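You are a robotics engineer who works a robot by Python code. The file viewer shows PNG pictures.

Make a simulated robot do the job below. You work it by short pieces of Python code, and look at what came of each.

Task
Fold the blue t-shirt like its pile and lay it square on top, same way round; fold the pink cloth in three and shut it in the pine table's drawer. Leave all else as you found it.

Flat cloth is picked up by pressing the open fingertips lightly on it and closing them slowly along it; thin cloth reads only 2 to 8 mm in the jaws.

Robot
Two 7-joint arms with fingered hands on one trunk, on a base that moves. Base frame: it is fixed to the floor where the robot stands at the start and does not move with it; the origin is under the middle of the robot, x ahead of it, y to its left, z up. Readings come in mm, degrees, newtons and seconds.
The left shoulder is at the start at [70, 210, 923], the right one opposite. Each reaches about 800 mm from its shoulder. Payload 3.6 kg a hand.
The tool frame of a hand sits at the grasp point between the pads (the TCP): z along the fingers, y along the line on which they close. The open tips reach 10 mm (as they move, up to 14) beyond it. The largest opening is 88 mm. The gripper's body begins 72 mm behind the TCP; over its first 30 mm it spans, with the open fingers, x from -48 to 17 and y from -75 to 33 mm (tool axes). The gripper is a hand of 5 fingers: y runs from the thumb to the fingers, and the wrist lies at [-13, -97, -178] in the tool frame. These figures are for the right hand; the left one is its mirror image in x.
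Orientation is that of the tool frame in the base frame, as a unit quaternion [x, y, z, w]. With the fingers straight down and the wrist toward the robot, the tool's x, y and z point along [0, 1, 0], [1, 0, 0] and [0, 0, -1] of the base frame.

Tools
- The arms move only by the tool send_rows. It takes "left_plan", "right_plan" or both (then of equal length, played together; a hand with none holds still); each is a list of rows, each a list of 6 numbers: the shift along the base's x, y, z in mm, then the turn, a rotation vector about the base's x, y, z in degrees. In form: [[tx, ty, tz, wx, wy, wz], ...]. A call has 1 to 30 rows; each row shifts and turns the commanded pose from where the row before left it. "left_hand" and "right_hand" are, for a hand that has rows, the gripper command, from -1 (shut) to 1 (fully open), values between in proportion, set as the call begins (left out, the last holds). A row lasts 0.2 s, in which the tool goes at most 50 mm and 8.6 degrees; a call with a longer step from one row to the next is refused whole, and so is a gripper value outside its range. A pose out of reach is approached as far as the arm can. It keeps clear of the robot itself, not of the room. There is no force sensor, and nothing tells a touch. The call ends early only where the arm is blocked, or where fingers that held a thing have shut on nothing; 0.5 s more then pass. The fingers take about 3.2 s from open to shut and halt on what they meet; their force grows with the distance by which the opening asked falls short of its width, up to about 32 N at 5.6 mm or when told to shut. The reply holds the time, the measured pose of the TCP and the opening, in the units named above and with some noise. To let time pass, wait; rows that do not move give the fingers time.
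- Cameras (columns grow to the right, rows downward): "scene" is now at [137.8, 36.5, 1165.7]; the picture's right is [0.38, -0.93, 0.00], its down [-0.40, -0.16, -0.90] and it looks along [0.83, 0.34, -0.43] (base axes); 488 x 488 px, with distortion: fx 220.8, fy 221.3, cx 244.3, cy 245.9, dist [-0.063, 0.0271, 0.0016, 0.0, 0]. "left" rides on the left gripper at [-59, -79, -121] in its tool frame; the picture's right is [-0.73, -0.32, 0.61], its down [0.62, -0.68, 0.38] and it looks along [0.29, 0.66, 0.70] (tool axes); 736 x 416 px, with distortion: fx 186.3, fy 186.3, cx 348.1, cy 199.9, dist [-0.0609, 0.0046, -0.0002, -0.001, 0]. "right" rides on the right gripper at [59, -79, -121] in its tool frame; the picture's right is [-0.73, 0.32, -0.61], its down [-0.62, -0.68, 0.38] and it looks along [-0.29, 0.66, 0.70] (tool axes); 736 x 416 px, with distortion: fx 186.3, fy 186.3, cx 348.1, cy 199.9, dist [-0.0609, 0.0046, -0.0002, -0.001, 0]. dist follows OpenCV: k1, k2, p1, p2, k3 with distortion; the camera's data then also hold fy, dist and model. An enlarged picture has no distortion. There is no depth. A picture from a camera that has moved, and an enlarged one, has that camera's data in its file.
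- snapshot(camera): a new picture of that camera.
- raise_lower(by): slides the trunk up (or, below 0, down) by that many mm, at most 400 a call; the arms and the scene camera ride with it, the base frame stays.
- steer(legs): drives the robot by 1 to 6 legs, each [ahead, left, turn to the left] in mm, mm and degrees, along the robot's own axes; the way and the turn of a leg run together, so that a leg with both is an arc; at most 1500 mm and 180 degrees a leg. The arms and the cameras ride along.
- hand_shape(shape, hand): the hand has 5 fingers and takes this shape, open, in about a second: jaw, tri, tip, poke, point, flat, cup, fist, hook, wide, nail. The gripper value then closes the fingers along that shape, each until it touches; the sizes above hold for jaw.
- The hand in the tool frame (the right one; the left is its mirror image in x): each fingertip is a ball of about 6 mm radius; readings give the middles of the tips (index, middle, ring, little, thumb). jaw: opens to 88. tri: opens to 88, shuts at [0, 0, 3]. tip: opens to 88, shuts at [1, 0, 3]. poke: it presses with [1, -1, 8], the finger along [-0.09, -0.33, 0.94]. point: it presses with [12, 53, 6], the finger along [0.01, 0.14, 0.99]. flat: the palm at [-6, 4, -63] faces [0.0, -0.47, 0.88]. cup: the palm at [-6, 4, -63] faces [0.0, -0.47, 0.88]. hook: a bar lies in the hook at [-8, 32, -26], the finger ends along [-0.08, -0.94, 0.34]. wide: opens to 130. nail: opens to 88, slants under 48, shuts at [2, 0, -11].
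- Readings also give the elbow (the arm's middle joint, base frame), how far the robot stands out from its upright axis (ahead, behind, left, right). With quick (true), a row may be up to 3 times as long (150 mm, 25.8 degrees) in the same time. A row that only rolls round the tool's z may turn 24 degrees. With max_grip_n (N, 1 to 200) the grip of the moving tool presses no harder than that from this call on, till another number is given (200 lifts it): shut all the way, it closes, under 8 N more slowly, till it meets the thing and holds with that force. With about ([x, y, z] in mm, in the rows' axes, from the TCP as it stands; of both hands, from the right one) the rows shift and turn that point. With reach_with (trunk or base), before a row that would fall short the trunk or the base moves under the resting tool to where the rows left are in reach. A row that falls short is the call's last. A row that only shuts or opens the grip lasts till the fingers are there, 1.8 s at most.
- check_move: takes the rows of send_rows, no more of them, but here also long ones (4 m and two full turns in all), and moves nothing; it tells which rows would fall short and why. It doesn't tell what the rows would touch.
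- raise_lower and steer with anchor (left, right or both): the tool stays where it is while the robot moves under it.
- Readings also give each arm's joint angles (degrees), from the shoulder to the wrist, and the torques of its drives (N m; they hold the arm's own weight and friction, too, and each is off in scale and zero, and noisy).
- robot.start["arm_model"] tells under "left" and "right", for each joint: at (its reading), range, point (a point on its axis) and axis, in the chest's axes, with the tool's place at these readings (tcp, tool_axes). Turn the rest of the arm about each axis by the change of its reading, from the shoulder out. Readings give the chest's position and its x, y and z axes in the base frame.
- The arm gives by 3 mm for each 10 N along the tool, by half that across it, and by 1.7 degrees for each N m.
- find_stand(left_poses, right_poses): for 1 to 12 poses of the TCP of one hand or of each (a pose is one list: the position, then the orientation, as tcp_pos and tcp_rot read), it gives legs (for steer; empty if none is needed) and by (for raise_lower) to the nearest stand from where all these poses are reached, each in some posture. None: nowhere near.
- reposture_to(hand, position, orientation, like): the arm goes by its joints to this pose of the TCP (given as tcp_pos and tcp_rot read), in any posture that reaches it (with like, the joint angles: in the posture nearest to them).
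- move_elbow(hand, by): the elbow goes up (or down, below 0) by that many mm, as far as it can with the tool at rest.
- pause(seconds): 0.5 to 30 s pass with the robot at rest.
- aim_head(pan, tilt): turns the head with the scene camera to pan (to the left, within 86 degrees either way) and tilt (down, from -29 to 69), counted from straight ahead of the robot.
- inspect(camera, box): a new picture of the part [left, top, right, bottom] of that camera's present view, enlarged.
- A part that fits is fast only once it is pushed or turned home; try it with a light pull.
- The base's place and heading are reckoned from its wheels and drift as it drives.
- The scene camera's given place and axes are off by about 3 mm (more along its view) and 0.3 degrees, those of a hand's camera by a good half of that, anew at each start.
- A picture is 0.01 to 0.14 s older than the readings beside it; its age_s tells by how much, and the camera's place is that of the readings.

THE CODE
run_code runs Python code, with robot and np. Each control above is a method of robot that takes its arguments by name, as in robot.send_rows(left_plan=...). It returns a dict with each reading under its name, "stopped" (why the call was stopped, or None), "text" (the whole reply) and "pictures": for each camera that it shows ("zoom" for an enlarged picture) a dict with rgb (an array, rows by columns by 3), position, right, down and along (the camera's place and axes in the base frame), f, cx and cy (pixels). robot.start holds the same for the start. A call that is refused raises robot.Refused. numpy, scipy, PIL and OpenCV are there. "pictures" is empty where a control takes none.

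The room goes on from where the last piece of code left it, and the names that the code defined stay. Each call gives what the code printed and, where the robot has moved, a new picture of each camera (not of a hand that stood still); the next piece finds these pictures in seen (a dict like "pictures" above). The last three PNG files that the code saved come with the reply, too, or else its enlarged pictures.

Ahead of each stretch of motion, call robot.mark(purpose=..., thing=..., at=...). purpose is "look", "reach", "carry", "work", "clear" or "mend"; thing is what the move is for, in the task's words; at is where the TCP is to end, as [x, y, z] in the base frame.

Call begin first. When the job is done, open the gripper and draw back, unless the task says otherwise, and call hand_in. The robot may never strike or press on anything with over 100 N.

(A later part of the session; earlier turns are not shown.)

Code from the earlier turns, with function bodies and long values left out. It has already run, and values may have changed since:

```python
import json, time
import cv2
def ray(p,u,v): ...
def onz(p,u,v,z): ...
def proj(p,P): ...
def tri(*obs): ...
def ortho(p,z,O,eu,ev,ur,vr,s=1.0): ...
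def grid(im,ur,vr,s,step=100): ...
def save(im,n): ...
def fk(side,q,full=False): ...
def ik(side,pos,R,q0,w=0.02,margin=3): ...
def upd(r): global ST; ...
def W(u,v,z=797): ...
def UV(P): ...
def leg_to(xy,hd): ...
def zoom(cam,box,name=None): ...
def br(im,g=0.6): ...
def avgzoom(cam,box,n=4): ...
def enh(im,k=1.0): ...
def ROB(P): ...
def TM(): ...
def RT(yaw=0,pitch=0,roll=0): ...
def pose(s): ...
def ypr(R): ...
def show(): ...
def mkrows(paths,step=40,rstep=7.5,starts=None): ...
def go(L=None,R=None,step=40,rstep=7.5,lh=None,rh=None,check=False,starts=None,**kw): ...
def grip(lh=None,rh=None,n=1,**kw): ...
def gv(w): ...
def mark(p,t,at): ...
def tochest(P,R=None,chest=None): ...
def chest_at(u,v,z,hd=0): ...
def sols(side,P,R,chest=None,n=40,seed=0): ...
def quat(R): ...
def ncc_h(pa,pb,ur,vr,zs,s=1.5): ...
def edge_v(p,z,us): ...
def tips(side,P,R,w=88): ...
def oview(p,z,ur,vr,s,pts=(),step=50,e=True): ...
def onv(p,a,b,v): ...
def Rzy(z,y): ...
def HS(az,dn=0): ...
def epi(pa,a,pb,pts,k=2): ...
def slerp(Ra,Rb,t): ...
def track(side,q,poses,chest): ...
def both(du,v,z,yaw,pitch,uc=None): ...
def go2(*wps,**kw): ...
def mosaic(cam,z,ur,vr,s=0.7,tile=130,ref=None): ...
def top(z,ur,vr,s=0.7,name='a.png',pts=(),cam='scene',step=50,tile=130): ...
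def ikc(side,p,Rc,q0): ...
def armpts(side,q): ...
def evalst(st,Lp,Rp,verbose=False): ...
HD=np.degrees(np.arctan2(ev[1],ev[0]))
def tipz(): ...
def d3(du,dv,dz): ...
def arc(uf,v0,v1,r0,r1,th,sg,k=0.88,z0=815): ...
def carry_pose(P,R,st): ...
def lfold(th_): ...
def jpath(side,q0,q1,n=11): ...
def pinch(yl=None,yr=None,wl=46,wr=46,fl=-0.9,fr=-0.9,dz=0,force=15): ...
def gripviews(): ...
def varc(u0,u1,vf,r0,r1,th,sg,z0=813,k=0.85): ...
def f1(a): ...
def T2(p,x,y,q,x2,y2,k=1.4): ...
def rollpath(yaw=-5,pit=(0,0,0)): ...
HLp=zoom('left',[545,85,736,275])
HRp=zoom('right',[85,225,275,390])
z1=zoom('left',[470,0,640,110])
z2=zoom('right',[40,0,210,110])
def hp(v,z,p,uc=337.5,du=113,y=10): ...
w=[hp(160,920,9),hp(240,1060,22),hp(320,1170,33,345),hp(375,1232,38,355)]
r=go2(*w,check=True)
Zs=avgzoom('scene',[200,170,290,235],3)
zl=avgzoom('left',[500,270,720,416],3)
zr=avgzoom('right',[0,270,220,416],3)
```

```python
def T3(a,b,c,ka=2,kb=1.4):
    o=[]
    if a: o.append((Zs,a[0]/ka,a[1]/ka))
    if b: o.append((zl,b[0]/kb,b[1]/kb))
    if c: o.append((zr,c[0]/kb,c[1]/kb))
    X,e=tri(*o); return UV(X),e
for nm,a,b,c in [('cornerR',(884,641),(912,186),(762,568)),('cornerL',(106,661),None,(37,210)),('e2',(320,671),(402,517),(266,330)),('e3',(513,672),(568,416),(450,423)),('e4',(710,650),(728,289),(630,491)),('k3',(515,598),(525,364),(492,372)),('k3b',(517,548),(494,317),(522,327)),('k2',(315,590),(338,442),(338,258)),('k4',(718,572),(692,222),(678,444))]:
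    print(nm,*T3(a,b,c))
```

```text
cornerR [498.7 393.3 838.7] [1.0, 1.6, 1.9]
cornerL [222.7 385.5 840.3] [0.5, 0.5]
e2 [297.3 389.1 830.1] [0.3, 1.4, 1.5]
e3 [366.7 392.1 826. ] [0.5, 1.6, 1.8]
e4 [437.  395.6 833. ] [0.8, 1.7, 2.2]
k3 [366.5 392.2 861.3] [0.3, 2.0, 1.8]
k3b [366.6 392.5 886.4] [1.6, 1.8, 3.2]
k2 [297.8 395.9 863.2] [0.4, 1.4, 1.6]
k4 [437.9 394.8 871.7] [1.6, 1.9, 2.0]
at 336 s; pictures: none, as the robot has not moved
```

```python
from scipy.optimize import minimize
from scipy.linalg import solve_banded
def strip(path,N=28,Lh=399.,Lb=22.,mu=0.6,ds=3.,rec=None):
    # quasi-static strip hanging from the hand; units mm, weight/length=1
    l=Lh/N; B=Lb**3; ks=4e4/l; kn=300*l/14; kt=60*l/14
    X=np.stack([np.full(N+1,path[0][0]+0.),path[0][1]-l*np.arange(N+1)],1); anc=X[:,0].copy(); fn=np.zeros(N+1)
    wgt=np.full(N+1,l); wgt[-1]=l/2
    def EG(x,h):
        X=np.vstack([h,x.reshape(-1,2)]); d=np.diff(X,axis=0); n=np.linalg.norm(d,axis=1); t=d/n[:,None]; G=np.zeros_like(X)
        E=.5*ks*((n-l)**2).sum(); f=ks*(n-l)[:,None]*t; G[1:]+=f; G[:-1]-=f
        a=np.arctan2(d[:,1],d[:,0]); th=(np.diff(a)+np.pi)%(2*np.pi)-np.pi; E+=.5*B/l*(th**2).sum()
        ga=np.zeros(N); ga[1:]+=B/l*th; ga[:-1]-=B/l*th; f=ga[:,None]*np.stack([-t[:,1],t[:,0]],1)/n[:,None]; G[1:]+=f; G[:-1]-=f
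        E+=(wgt*X[:,1]).sum(); G[:,1]+=wgt; p=np.minimum(X[:,1],0); E+=.5*kn*(p**2).sum(); G[:,1]+=kn*p
        s=X[:,0]-anc; c=mu*fn; st=np.abs(s)*kt<c
        E+=np.where(st,.5*kt*s*s,c*np.abs(s)-.5*c*c/kt).sum(); G[:,0]+=np.where(st,kt*s,c*np.sign(s))
        e=X-X0; E+=.5*0.02*(e**2).sum(); G+=0.02*e
        return E,G[1:].ravel()
    out=[]
    for p0,p1 in zip(path[:-1],path[1:]):
        p0=np.array(p0,float);p1=np.array(p1,float); n=max(1,int(np.linalg.norm(p1-p0)/ds))
        for k in list(range(1,n+1))+[n]*3:
            h=p0+(p1-p0)*k/n; X0=X.copy()
            r=minimize(EG,X[1:].ravel(),args=(h,),jac=True,method='L-BFGS-B',options=dict(maxiter=400,maxcor=30,ftol=1e-13))
            X=np.vstack([h,r.x.reshape(-1,2)]); s=X[:,0]-anc; lim=mu*fn/kt; anc=X[:,0]-np.clip(s,-lim,lim); fn=-kn*np.minimum(X[:,1],0)
        out.append(X.copy())
    return out
def draw(outs,name='a.png'):
    im=np.full((300*len(outs),1000,3),255,np.uint8)
    for j,o in enumerate(outs):
        for i,X in enumerate(o):
            P=np.stack([X[:,0]*2+100,290+300*j-X[:,1]*1.0],1).astype(np.int32); c=(255,0,0) if i==len(o)-1 else (40*i%200,90,200)
            cv2.polylines(im,[P],False,c,1,cv2.LINE_AA)
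        for v in range(0,450,50): cv2.putText(im,str(v),(v*2+100,298+300*j),0,0.35,(0,0,0))
    save(im,name)
def folds(X,Lh=399.):
    N=len(X)-1; d=np.diff(X[:,0]); k=[i for i in range(1,N) if d[i]*d[i-1]<0 and X[i,1]<40]
    return [(round(X[i,0]),round(419-(N-i)*Lh/N)) for i in k],'edge',round(X[-1,0])
P=[(300,430),(260,398),(200,360),(125,275),(125,258),(190,245),(240,210),(275,160),(270,125),(225,100),(190,55),(165,12)]
t0=time.time(); outs=[strip(P,N=N,Lb=Lb) for N,Lb in((28,22),(14,18))]
for o in outs: print(folds(o[-1]))
draw(outs); print(time.time()-t0)
```

```text
([(160, 34), (281, 162), (159, 291)], 'edge', 274)
([(276, 134), (133, 276)], 'edge', 275)
10.774078130722046
at 336 s; pictures: a.png
```

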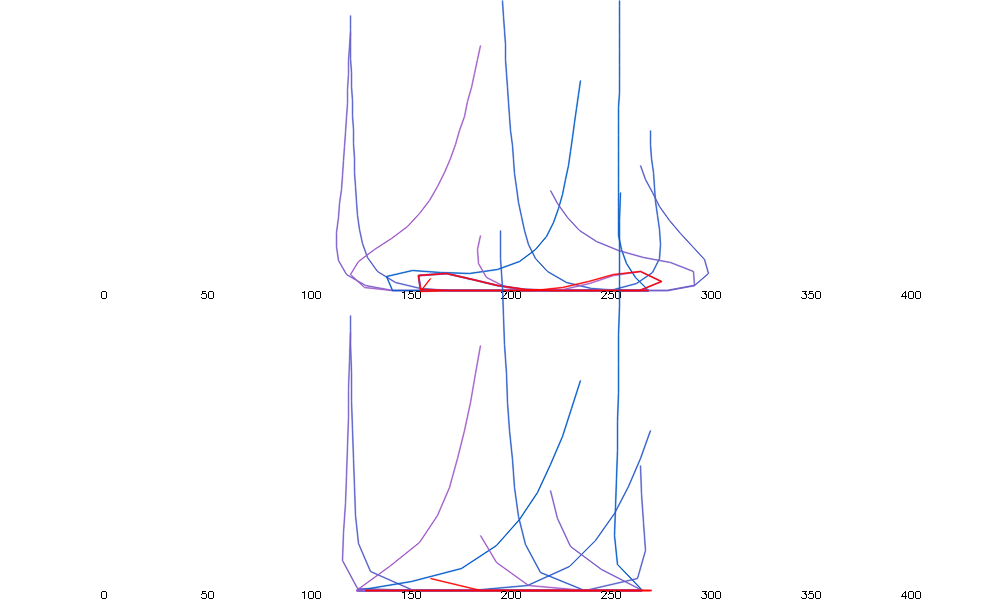

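```python
X,e=tri((HLp,505/1.3,479/1.3),(HRp,279/1.3,(683-541)/1.3)); print('left corner',UV(X),e); zb=X[2]
for p,x,y in [(HRp,400,810-541),(HRp,600,932-541),(HRp,672,968-541),(HRp,380,603-541),(HRp,748,890-541),(HLp,700,362),(HLp,900,215),(HLp,380,432),(HLp,840,76),(HLp,950,80)]:
    print(UV(onz(p,x/1.3,y/1.3,zb)))
print('table edge',UV(onz(HLp,640/1.3,222/1.3,801)),UV(onz(HRp,620/1.3,(785-541)/1.3,801)))
Zd=avgzoom('scene',[180,300,350,370],4); save(enh(Zd['rgb'],2),'a.png')
```

```text
left corner [342.7 -21.5 720.9] [0.9, 0.9]
[388.6 -26.5 720.9]
[454.  -23.7 720.9]
[479.3 -21.2 720.9]
[337.5   3.4 720.9]
[485.8   3.2 720.9]
[395.4 -25.7 720.9]
[447.8 -25.  720.9]
[337.2   2.3 720.9]
[486.9   1.8 720.9]
[487.6 -11.5 720.9]
table edge [373.1   1.1 801. ] [420.3   2.1 801. ]
at 336 s; pictures: a.png
```

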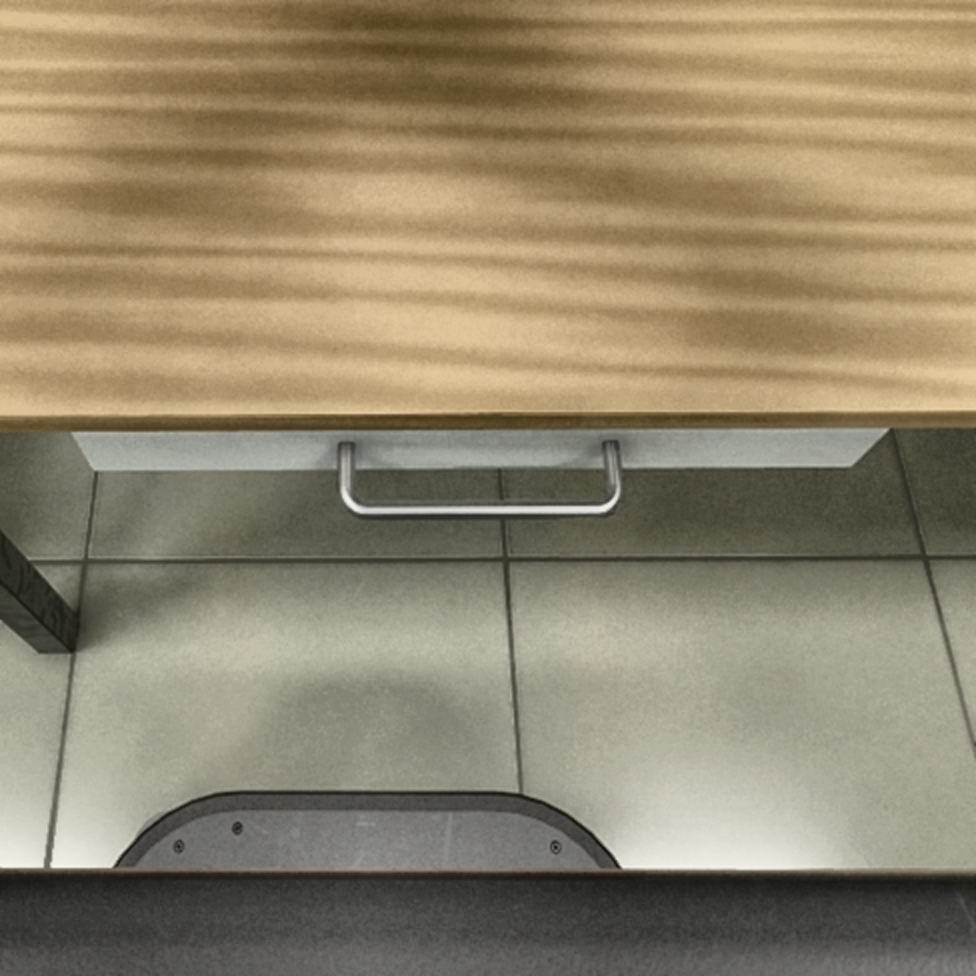

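```python
for nm,x,y in [('postL',346,445),('postR',611,444),('barL',355,510),('barR',610,509),('barM',480,511)]: print(nm,UV(onz(Zd,x/2,y/2,720)))
vf=UV(onz(Zd,346/2,445/2,720))[1]
for nm,x,y in [('botL',95,471),('botR',852,466),('topL',71,431),('topR',892,428)]: print(nm,UV(onv(Zd,x/2,y/2,vf)))
print('table edge',UV(onz(Zd,240,413/2,801)),UV(onv(Zd,240,429/2,0)))
for vfar in (170,200):
  w=[both(105,vfar-8,810,12,0,412),both(105,vfar-22,810,12,0,412),both(105,50,960,12,15,412),both(105,-190,900,15,20,412),both(105,-200,815,15,15,412),both(105,-110,700,12,8,412)]
  for bv in(-540,-570,-600,-630):
    print(vfar,bv,[ (cz,)+tuple(float(x) for x in evalst((412,bv,cz,0),[a for a,b in w],[b for a,b in w])[:2]) for cz in(1030,1080,1130,1180)])
```

```text
postL [336.6  12.4 720. ]
postR [486.5  10.6 720. ]
barL [341.3 -22.6 720. ]
barR [481.2 -24.3 720. ]
barM [409.8 -24.2 720. ]
botL [ 485.4 -652.1  678.8]
botR [ 644.2 -227.3  664.4]
topL [ 485.2 -652.4  751.7]
topR [ 644.4 -226.8  734.7]
table edge [405.9   2.3 801. ] [ 573.8 -451.   783. ]
170 -540 [(1030, 82.3, 1.0), (1080, 81.1, 1.0), (1130, 63.4, 1.0), (1180, 32.2, 1.0)]
170 -570 [(1030, 57.6, 1.0), (1080, 55.1, 1.0), (1130, 38.9, 1.0), (1180, 11.2, 1.0)]
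170 -600 [(1030, 31.9, 1.0), (1080, 28.5, 1.0), (1130, 19.7, 1.0), (1180, 32.1, 0.96)]
170 -630 [(1030, 32.1, 1.0), (1080, 37.1, 1.0), (1130, 45.8, 0.96), (1180, 58.0, 0.89)]
200 -540 [(1030, 82.3, 1.0), (1080, 81.1, 1.0), (1130, 63.4, 1.0), (1180, 32.2, 1.0)]
200 -570 [(1030, 57.6, 1.0), (1080, 55.1, 1.0), (1130, 38.9, 1.0), (1180, 32.1, 1.0)]
200 -600 [(1030, 32.1, 1.0), (1080, 37.1, 1.0), (1130, 45.8, 1.0), (1180, 58.0, 0.96)]
200 -630 [(1030, 58.2, 1.0), (1080, 63.4, 1.0), (1130, 72.0, 0.96), (1180, 84.1, 0.89)]
at 336 s; pictures: none, as the robot has not moved
```

```python
def onvv(p,x,y,v):
    o,w=ray(p,x,y); a=UV(o); b=UV(o+w*100); return a+(b-a)*(v-a[1])/(b[1]-a[1])
for nm,x,y in [('botL',95,471),('botR',852,466),('topL',71,431),('topR',892,428)]: print(nm,onvv(Zd,x/2,y/2,13).round())
print(onvv(Zd,240,429/2,2).round())
mods=((28,22),(28,16),(17,20),(14,18))
for P in ([(300,430),(260,398),(200,360),(125,275),(130,256),(180,235),(225,195),(265,150),(270,125),(225,100),(190,55),(170,14)],
          [(300,430),(260,398),(200,360),(125,275),(128,258),(175,238),(220,195),(262,145),(268,125),(230,100),(195,58),(172,14)]):
    outs=[strip(P,N=N,Lb=Lb,ds=4) for N,Lb in mods]
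    for m,o in zip(mods,outs): print(m,folds(o[-1]),'| mid',folds(o[6]))
draw(outs)
```

```text
botL [187.  13. 677.]
botR [642.  13. 662.]
topL [187.  13. 750.]
topR [643.  13. 733.]
[408.   2. 777.]
(28, 22) ([(165, 34), (273, 148), (145, 291)], 'edge', 271) | mid ([(271, 134), (145, 291)], 'edge', 271)
(28, 16) ([(158, 34), (257, 148), (131, 276)], 'edge', 272) | mid ([(131, 276)], 'edge', 272)
(17, 20) ([(266, 137), (126, 278)], 'edge', 267) | mid ([(126, 278)], 'edge', 267)
(14, 18) ([(271, 134), (128, 276)], 'edge', 270) | mid ([(124, 276)], 'edge', 267)
(28, 22) ([(274, 134), (139, 276)], 'edge', 271) | mid ([(139, 276)], 'edge', 271)
(28, 16) ([(270, 134), (130, 276)], 'edge', 272) | mid ([(130, 276)], 'edge', 272)
(17, 20) ([(265, 137), (126, 278)], 'edge', 267) | mid ([(126, 278)], 'edge', 267)
(14, 18) ([(281, 134), (138, 276)], 'edge', 281) | mid ([(124, 276)], 'edge', 267)
at 336 s; pictures: a.png
```

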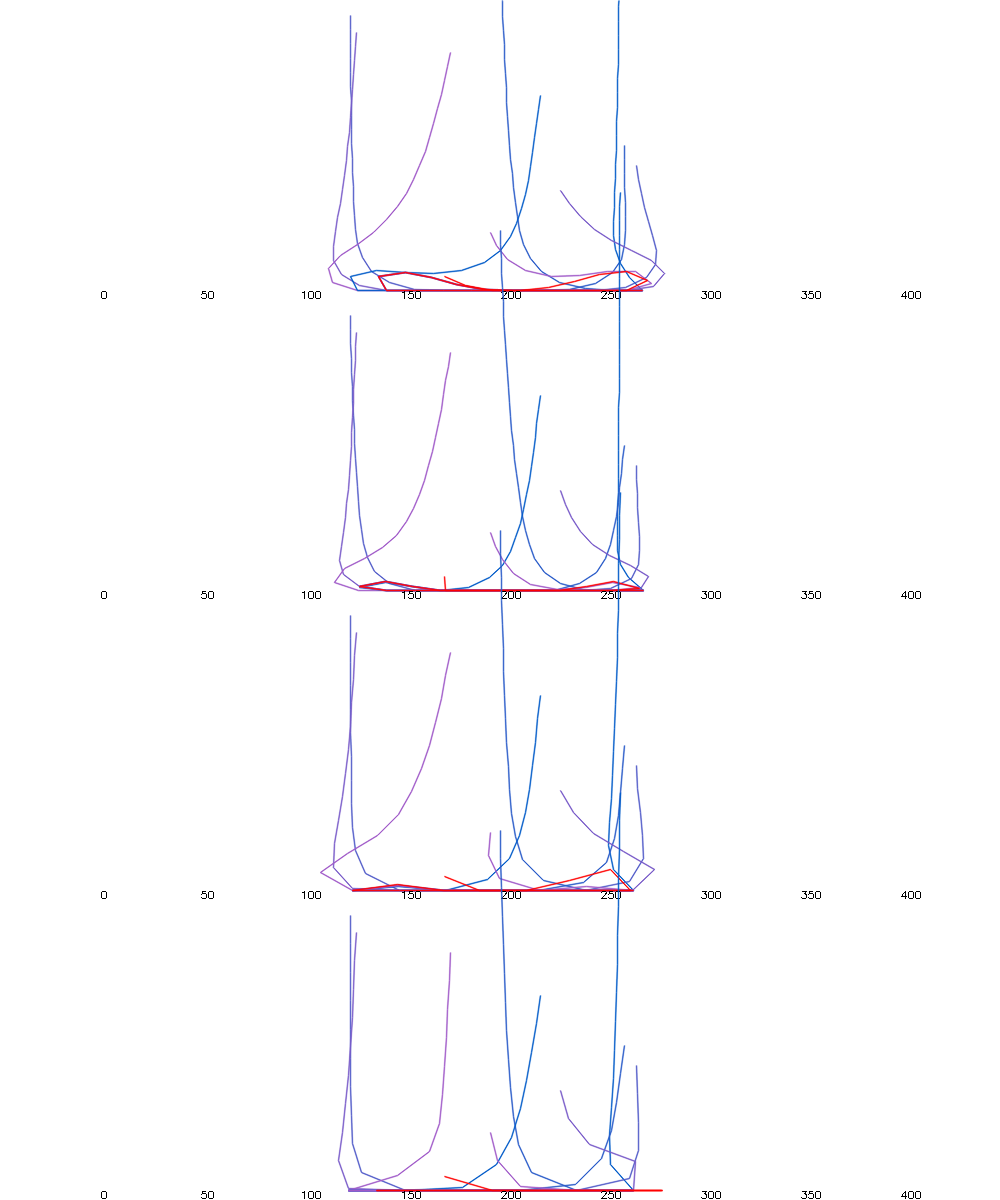

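```python
def hp(v,h,p,uc=400,du=113,y=12): return both(du,v,801+h,y,p,uc)
w=[hp(275,431,38),hp(225,398,36),hp(165,360,33),hp(92,277,26)]
w2=[hp(94,258,25),hp(140,238,22),hp(185,195,18),hp(227,145,14),hp(233,125,14),hp(195,100,14),hp(160,58,12),hp(137,16,8)]
r=go2(*(w+w2),check=True)
if 'short' not in r['text']:
    mark('work','pink cloth',W(513,137,817))
    go2(*w,step=[15,10,12,14]); show()
    z=avgzoom('scene',[190,170,350,330],3); save(enh(z['rgb'],2),'a.png')
```

```text
24 rows: left hand would fall short: row 10 (row 10: joint 4, 6 at its end (1 is at the shoulder); short by 33.0 mm and 2.0 degrees; another posture of the arm reaches the last pose; with reach_with the robot looks for a place from which the rows are in reach)
right hand would fall short: row 9, 10 (row 9: joint 4 at its end (1 is at the shoulder); short by 31.0 mm and 2.0 degrees; another posture of the arm reaches the last pose; with reach_with the robot looks for a place from which the rows are in reach)
left fingertips at the last pose, as now bent (base frame): [[853.0, 471.0, 815.0], [861.0, 486.0, 812.0], [852.0, 498.0, 816.0], [850.0, 510.0, 827.0], [851.0, 478.0, 814.0]]
right fingertips at the last pose, as now bent (base frame): [[933.0, 269.0, 814.0], [942.0, 255.0, 813.0], [947.0, 243.0, 817.0], [955.0, 232.0, 827.0], [931.0, 259.0, 813.0]]
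at 336 s; pictures: scene
```

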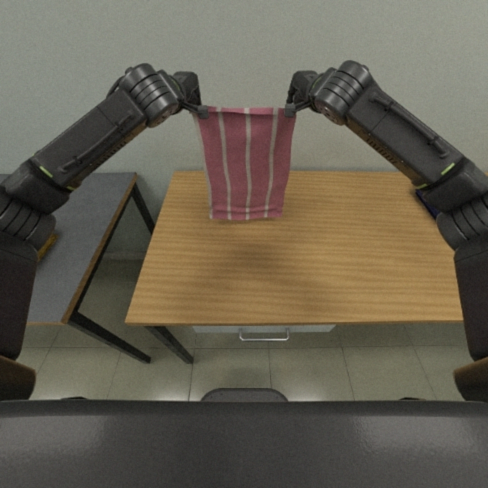

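```python
mark('work','pink cloth',W(524,97,817))
upd(robot.steer(legs=[leg_to(W(408,-440,0),HD)])); show()
time.sleep(2)
top(801,(-50,750),(-60,500),0.8,'a.png')
def hp(v,h,p,uc=411,du=113,y=12): return both(du,v,801+h,y,p,uc)
S=-38
w=[hp(270+S,427,38),hp(225+S,398,36),hp(165+S,360,33),hp(92+S,277,26)]
w2=[hp(94+S,258,25),hp(140+S,238,22),hp(185+S,195,18),hp(227+S,145,14),hp(233+S,125,14),hp(195+S,100,14),hp(160+S,58,12),hp(137+S,16,8)]
r=go2(*(w+w2),check=True)
```

```text
left uvz [ 293.   272.2 1230. ] ypr [-8.8 38.3 -0.3] w 0.0 q [83.2, 33.2, -65.2, 89.0, 29.1, -55.8, 51.8] elb [  50.6 -102.7 1211. ]
right uvz [ 519.4  275.8 1231. ] ypr [11.  37.8  0. ] w 0.0 q [83.9, 33.8, -65.6, 87.8, 32.0, -53.7, 49.5] elb [ 765.5 -101.  1215. ]
robot uv [ 411.1 -443.6 1231.2] hd 0.3 t 338.4
23 rows: every row is in reach
left fingertips at the last pose, as now bent (base frame): [[820.0, 446.0, 817.0], [828.0, 461.0, 814.0], [819.0, 473.0, 818.0], [817.0, 485.0, 828.0], [818.0, 453.0, 815.0]]
right fingertips at the last pose, as now bent (base frame): [[900.0, 245.0, 815.0], [909.0, 230.0, 814.0], [914.0, 218.0, 818.0], [922.0, 208.0, 828.0], [897.0, 235.0, 814.0]]
at 340 s; pictures: scene, right, left, a.png
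```

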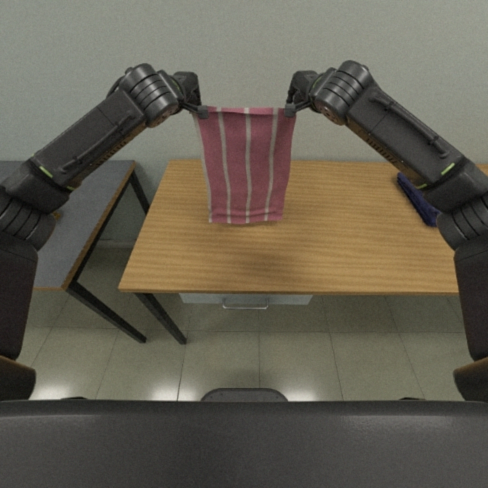

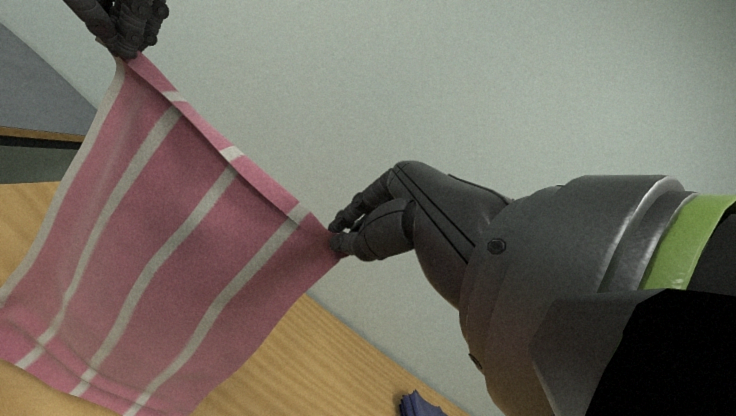

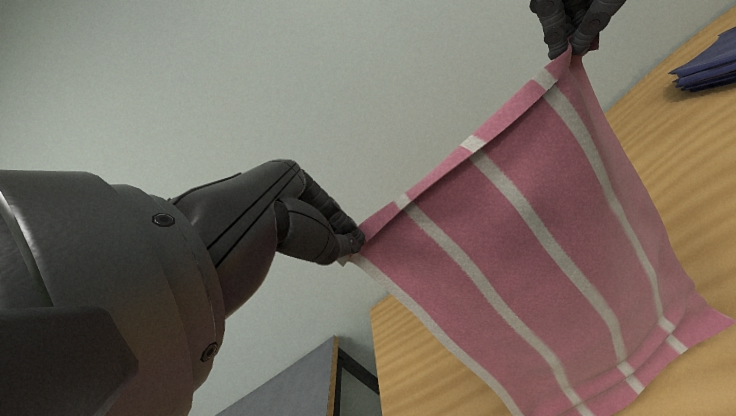

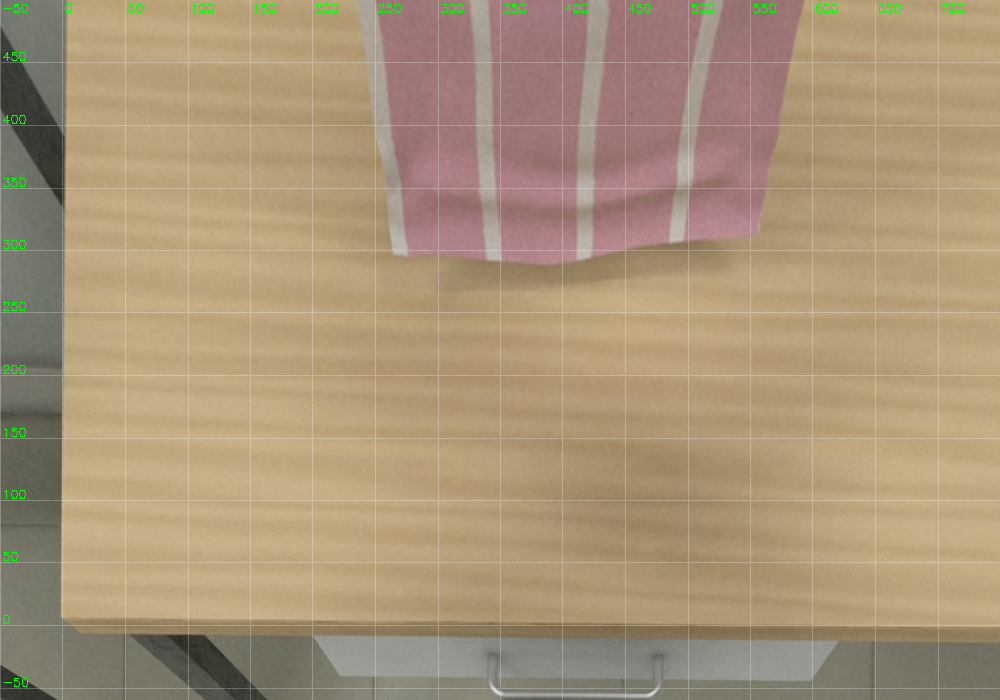

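```python
def edge_row():
    z=zoom('scene',[215,195,275,245]); im=z['rgb'].astype(int); m=((im[...,0]-im[...,1])>25)&((im[...,2]-im[...,1])>0)
    col=m[:,150:210].mean(1)>0.5; y=np.nonzero(col)[0].max(); return y, onvv(z,180,y,280).round(), UV(onz(z,180,y,828)).round()
for i in range(10):
    print(edge_row()); time.sleep(0.15)
```

```text
(np.int64(273), array([377., 280., 812.]), array([378., 265., 828.]))
(np.int64(273), array([377., 280., 812.]), array([378., 265., 828.]))
(np.int64(273), array([377., 280., 812.]), array([378., 265., 828.]))
(np.int64(273), array([377., 280., 812.]), array([378., 265., 828.]))
(np.int64(273), array([377., 280., 812.]), array([378., 265., 828.]))
(np.int64(273), array([377., 280., 812.]), array([378., 265., 828.]))
(np.int64(273), array([377., 280., 812.]), array([378., 265., 828.]))
(np.int64(273), array([377., 280., 812.]), array([378., 265., 828.]))
(np.int64(273), array([377., 280., 812.]), array([378., 265., 828.]))
(np.int64(273), array([377., 280., 812.]), array([378., 265., 828.]))
at 340 s; pictures: 724_zoom.png, 725_zoom.png, 726_zoom.png
```

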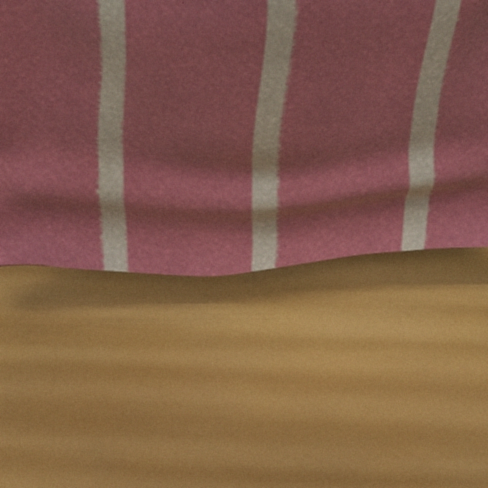

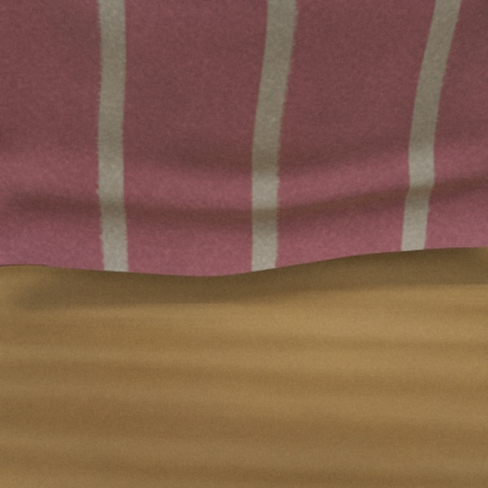

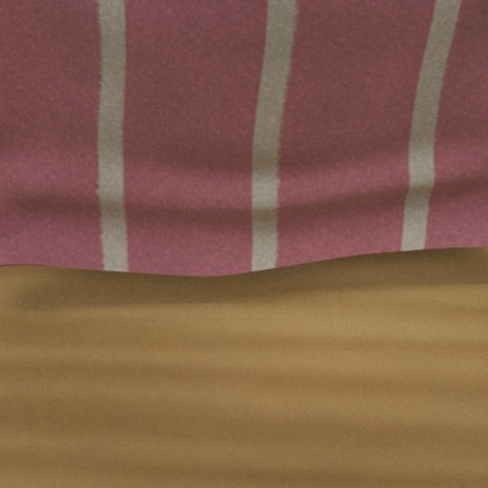

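```python
w=[hp(235,420,38),hp(200,402,37),hp(160,381,35),hp(122,354,33),hp(56,279,26)]
go2(*w,step=[11,10,10,12,13]); show()
z=avgzoom('scene',[170,170,320,320],3); save(enh(z['rgb'],2),'a.png')
```

```text
left uvz [ 298.5   54.6 1080.5] ypr [-12.   26.    0.1] w 0.0 q [64.3, 51.6, -69.8, 137.0, 20.1, -77.2, 70.2] elb [ -26.8 -178.4 1149. ]
right uvz [ 525.    54.2 1080.1] ypr [11.9 26.   0.3] w 0.0 q [63.9, 54.3, -69.3, 137.8, 20.6, -75.5, 70.5] elb [ 850.5 -185.1 1152. ]
robot uv [ 411.1 -443.6 1231.1] hd 0.3 t 345.6
at 346 s; pictures: scene, right, left, a.png
```

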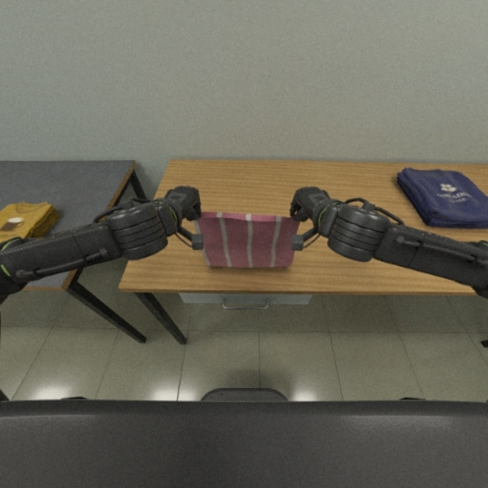

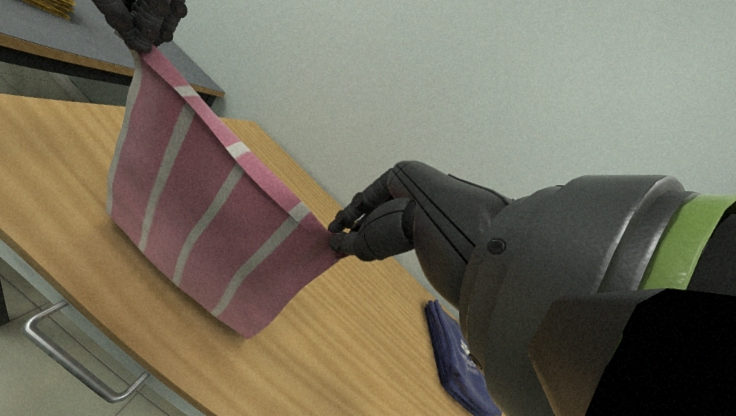

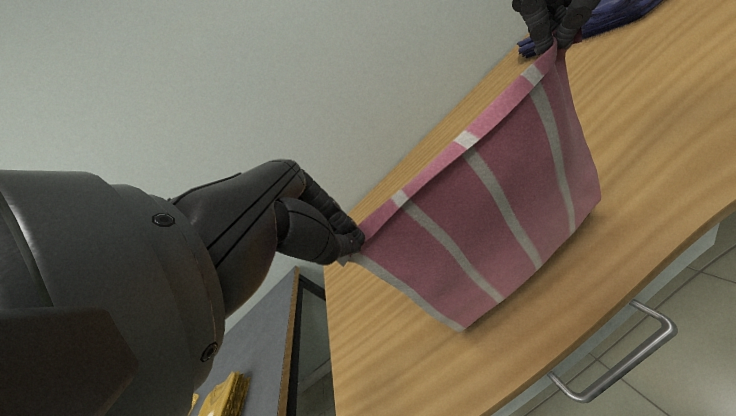

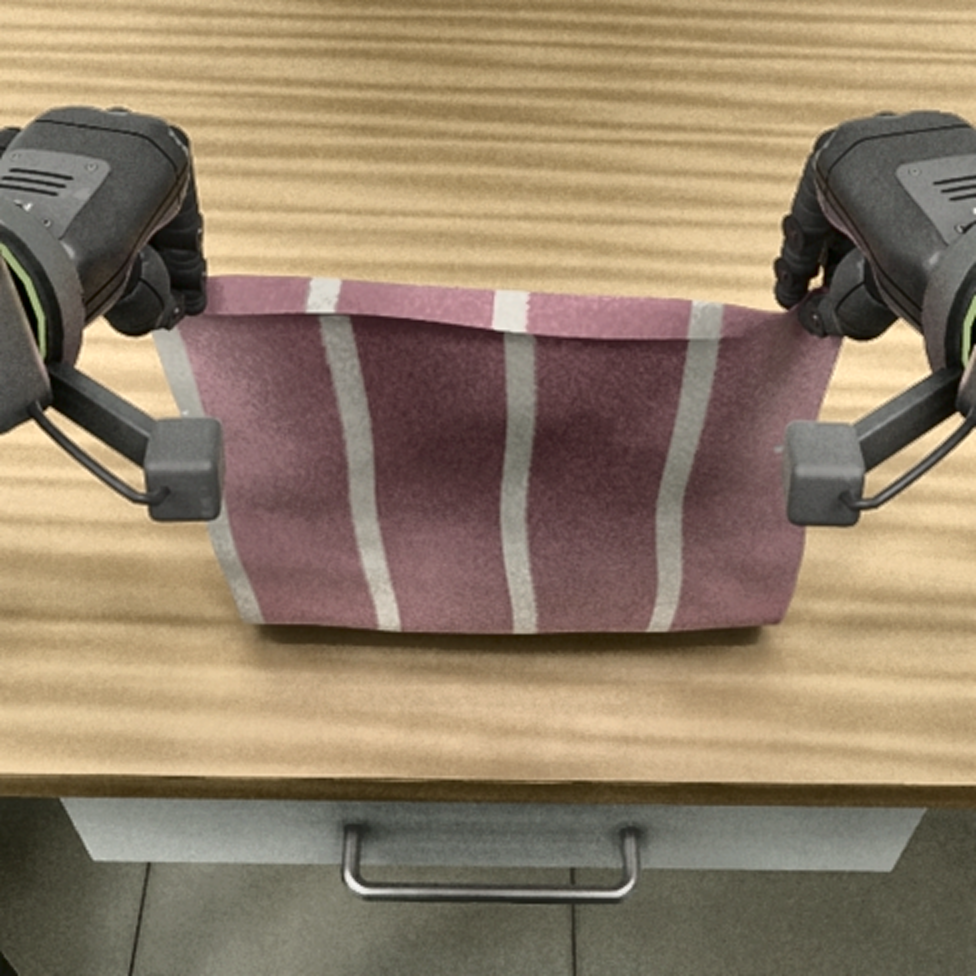

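```python
Zs=z; zl=avgzoom('left',[420,160,640,350],2); zr=avgzoom('right',[80,170,290,355],2)
save(enh(zl['rgb'],1.4),'b.png'); save(enh(zr['rgb'],1.4),'c.png')
```

```text
at 346 s; pictures: b.png, c.png
```

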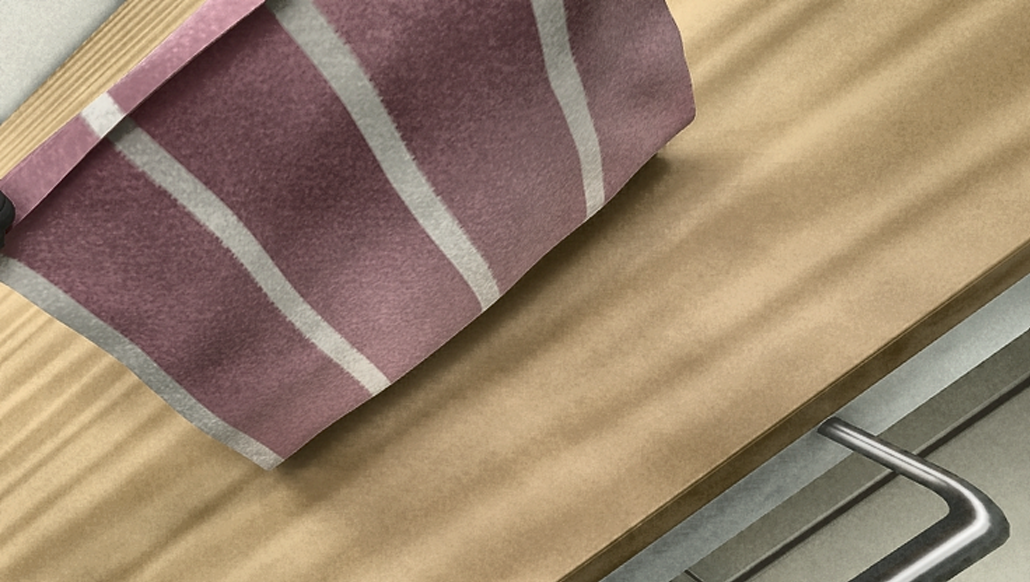

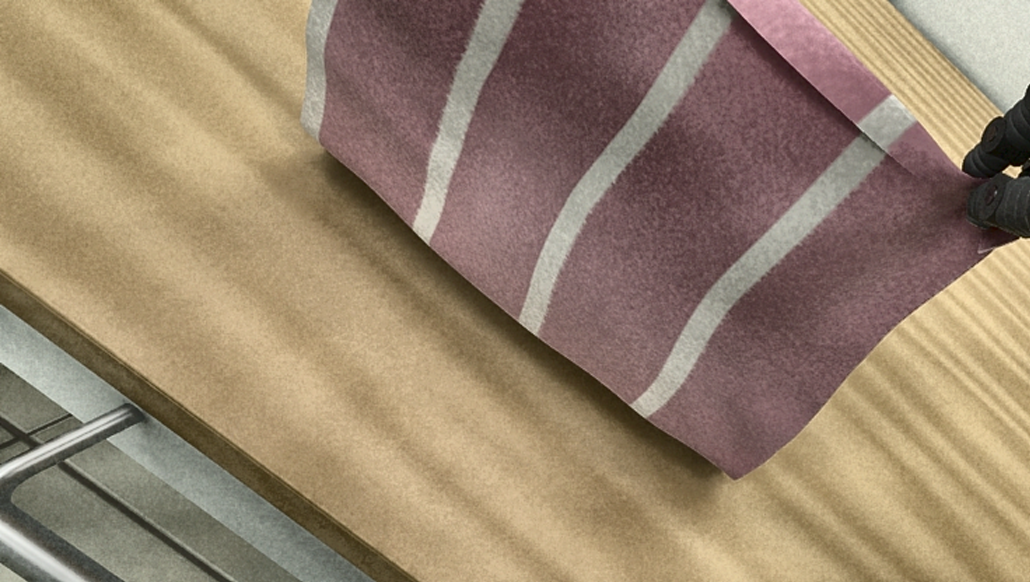

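```python
for nm,a,b,c in [('L',(247,624),(268,469),(302,124)),('s2',(390,630),(383,390),(422,237)),('s3',(525,633),(491,304),(529,329)),('s4',(660,631),(594,213),(641,412)),('R',(782,623),(694,115),(736,479))]:
    print(nm,*T3(a,b,c))
```

```text
L [284.4  75.7 828.6] [2.6, 1.2, 2.0]
s2 [358.3  74.6 822.6] [0.5, 1.0, 1.5]
s3 [427.4  71.4 826.5] [1.2, 0.5, 1.5]
s4 [496.4  75.2 823.3] [1.4, 0.7, 1.9]
R [556.2  73.2 835.7] [2.2, 0.9, 1.6]
at 346 s; pictures: none, as the robot has not moved
```

```python
w=[hp(62,259,25),hp(109,238,21),hp(156,195,17),hp(198,147,13)]
go2(*w,step=[10,11,12,12]); show()
top(808,(200,620),(-20,320),0.45,'a.png')
Zs=avgzoom('scene',[185,190,305,310],3); zl=avgzoom('left',[340,30,680,370],2); zr=avgzoom('right',[30,30,370,370],2)
save(enh(zl['rgb'],1.4),'b.png'); save(enh(zr['rgb'],1.4),'c.png')
```

```text
left uvz [297.8 197.7 947.7] ypr [-12.2  12.9  -0.2] w 0.0 q [63.2, 35.4, -75.4, 90.8, 30.1, -53.2, 54.0] elb [  41.6 -132.5 1119. ]
right uvz [523.8 198.2 947.8] ypr [12.2 13.  -0.2] w 0.0 q [63.5, 36.9, -76.0, 91.5, 30.1, -52.8, 54.5] elb [ 778.3 -132.5 1122. ]
robot uv [ 411.1 -443.6 1232. ] hd 0.3 t 350.7
at 351 s; pictures: scene, right, left, a.png, b.png, c.png
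```

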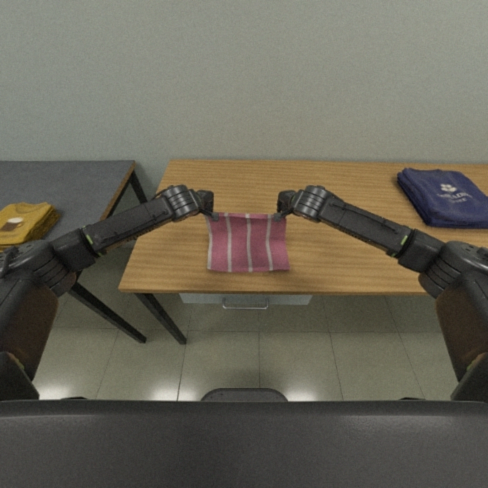

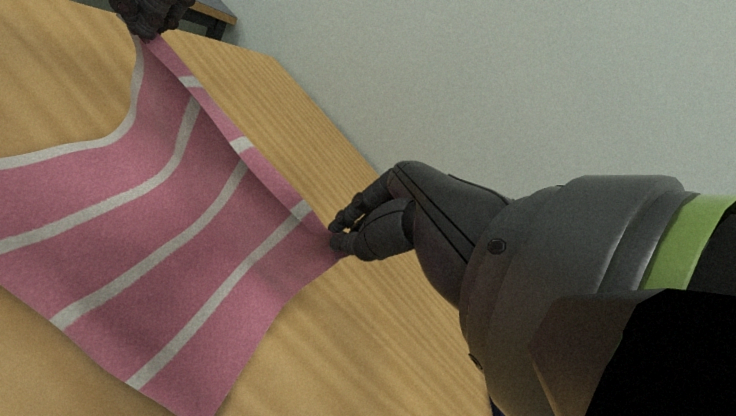

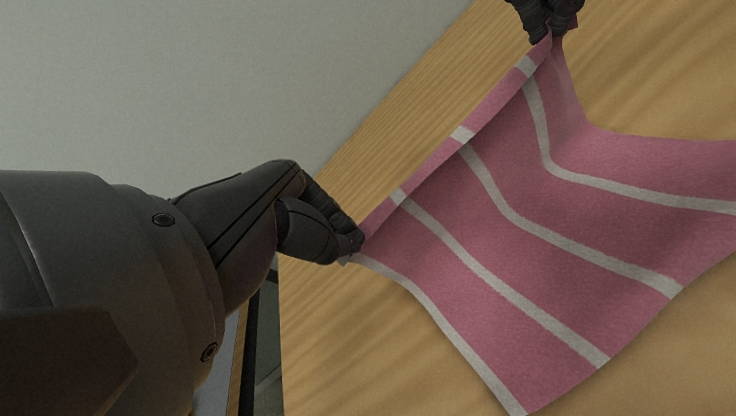

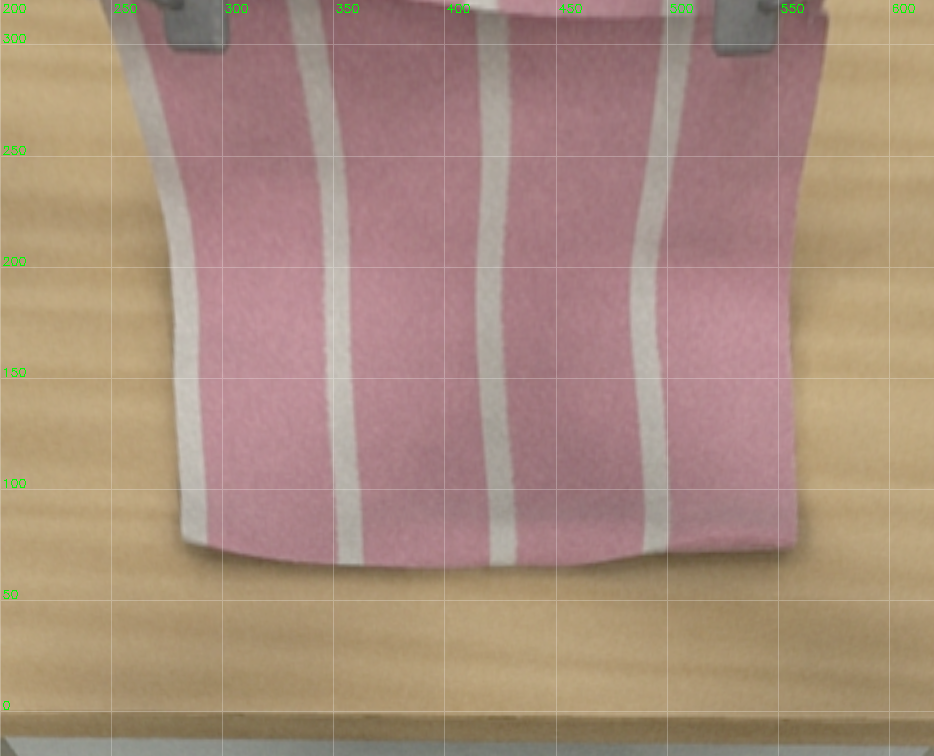

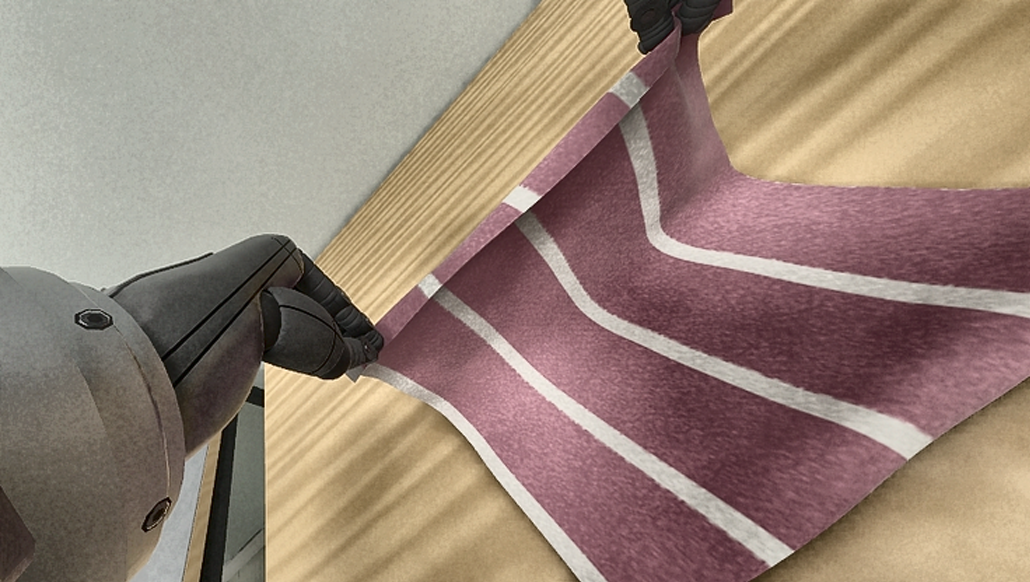

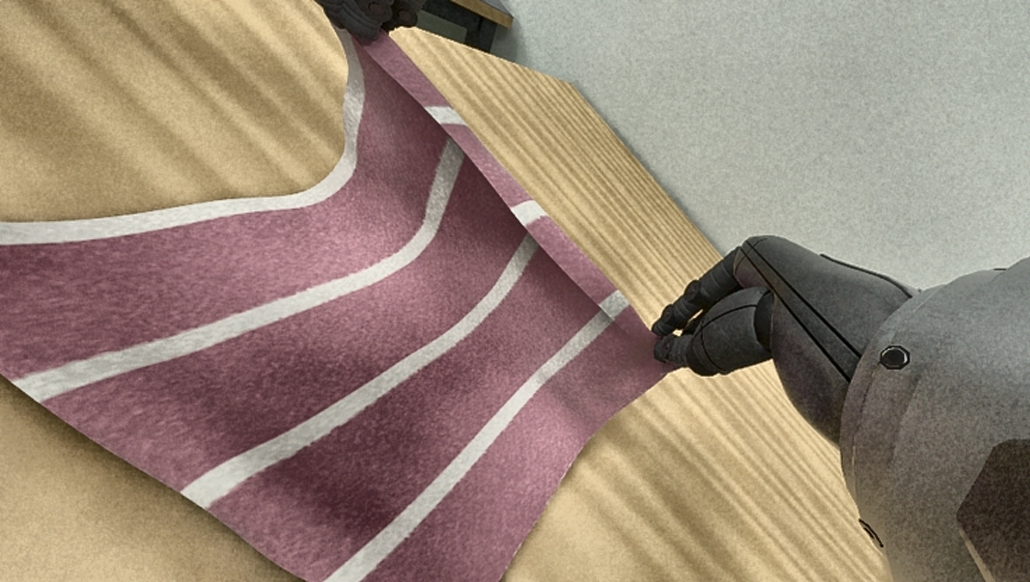

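```python
def stereo(pa,A,pb,Bp,k=1.4):
    Bp=np.array(Bp,float)/k; t=np.linspace(0,len(Bp)-1,400); Bd=np.stack([np.interp(t,range(len(Bp)),Bp[:,i]) for i in(0,1)],1); out=[]
    for x,y in A:
        o,w=ray(pa,x/k,y/k); P=o+np.linspace(80,450,741)[:,None]*w; q=proj(pb,P); d=np.linalg.norm(q[:,None]-Bd[None],axis=2).min(1); i=d.argmin(); out.append(np.r_[UV(P[i]),d[i]])
    return np.array(out)
def alen(P): return np.linalg.norm(np.diff(np.array(P)[:,:3],axis=0),axis=1).sum()
c3=stereo(zl,[(532,228),(560,265),(585,303),(620,328),(720,368),(820,408),(922,448)],zr,[(540,230),(532,245),(512,282),(480,315),(430,350),(340,410),(260,460),(195,497)])
print(c3.round(1),alen(c3))
print('hem3',T3(None,(528,207),(520,218)),'crest3',T3(None,(512,192),(536,205)))
c2=stereo(zl,[(445,301),(480,330),(520,368),(570,408),(660,472),(730,522),(783,560)],zr,[(460,135),(445,175),(432,222),(410,255),(360,280),(250,316),(120,355),(30,387)])
print(c2.round(1),alen(c2))
print('hem2',T3(None,(435,292),(432,114)),'crest2',T3(None,(423,282),(458,116)))
c4=stereo(zl,[(632,122),(645,165),(654,215),(662,242),(700,257),(800,274),(900,290),(1000,303)],zr,[(615,310),(580,345),(540,382),(500,420),(430,490),(345,575)])
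print(c4.round(1),alen(c4))
print('hem4',T3(None,(633,99),(607,311)),'crest4',T3(None,(620,81),(623,296)))
```

```text
[[420.4 206.6 904.    0.1]
 [423.  200.1 862.1   0.2]
 [419.9 187.9 822.6   0.1]
 [419.3 166.1 807.3   0.3]
 [424.  120.  804.9   0.5]
 [426.2  89.4 805.8   0.2]
 [428.6  67.7 805.   10.2]] 209.493754267
hem3 (array([414.3, 193.6, 933.4]), [0.3, 0.3]) crest3 (array([414.6, 200.4, 943.2]), [0.8, 0.8])
[[346.4 211.2 909.5   0.1]
 [349.8 206.2 864.5   0.2]
 [350.2 189.5 814.1   0.2]
 [351.3 151.9 803.2   0.6]
 [354.8 104.2 806.6   0.4]
 [356.5  79.8 807.4   0.4]
 [358.4  65.  799.3  14.6]] 227.07830961383758
hem2 (array([344.4, 197.7, 935.8]), [0.1, 0.1]) crest2 (array([344.6, 210.6, 936.9]), [0.1, 0.1])
[[488.5 195.  920.5   0.2]
 [489.5 191.6 888.9   0.1]
 [490.  189.3 843.7   0.1]
 [490.3 186.  814.6   0.1]
 [490.7 166.1 805.9   0.1]
 [492.  127.5 808.9   0.4]
 [492.9 101.4 811.6   0.1]
 [493.5  83.1 815.6   0.1]] 211.82325239417287
hem4 (array([485.2, 190.4, 935.9]), [1.0, 1.0]) crest4 (array([485. , 195.4, 947.3]), [0.3, 0.3])
at 351 s; pictures: none, as the robot has not moved
```

```python
w=[hp(203,129,13),hp(168,103,14),hp(134,62,13),hp(110,30,10)]
go2(*w,step=[9,11,11,10]); show()
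top(810,(200,620),(-20,320),0.45,'a.png')
Zs=avgzoom('scene',[185,200,305,320],3); zl=avgzoom('left',[340,0,680,300],2); zr=avgzoom('right',[30,0,370,300],2)
save(enh(zl['rgb'],1.4),'b.png'); save(enh(zr['rgb'],1.4),'c.png')
```

```text
left uvz [298.6 109.6 831.7] ypr [-11.7  10.1   0.4] w 0.0 q [48.5, 38.3, -79.8, 98.1, 11.7, -52.5, 67.7] elb [  28.3 -176.6 1064. ]
right uvz [524.2 109.9 831.1] ypr [12.2 10.2 -0.3] w 0.0 q [48.3, 40.1, -79.7, 98.6, 11.8, -51.3, 67.5] elb [ 792.2 -178.2 1067. ]
robot uv [ 411.1 -443.6 1231.4] hd 0.3 t 354.4
at 354 s; pictures: scene, right, left, a.png, b.png, c.png
```

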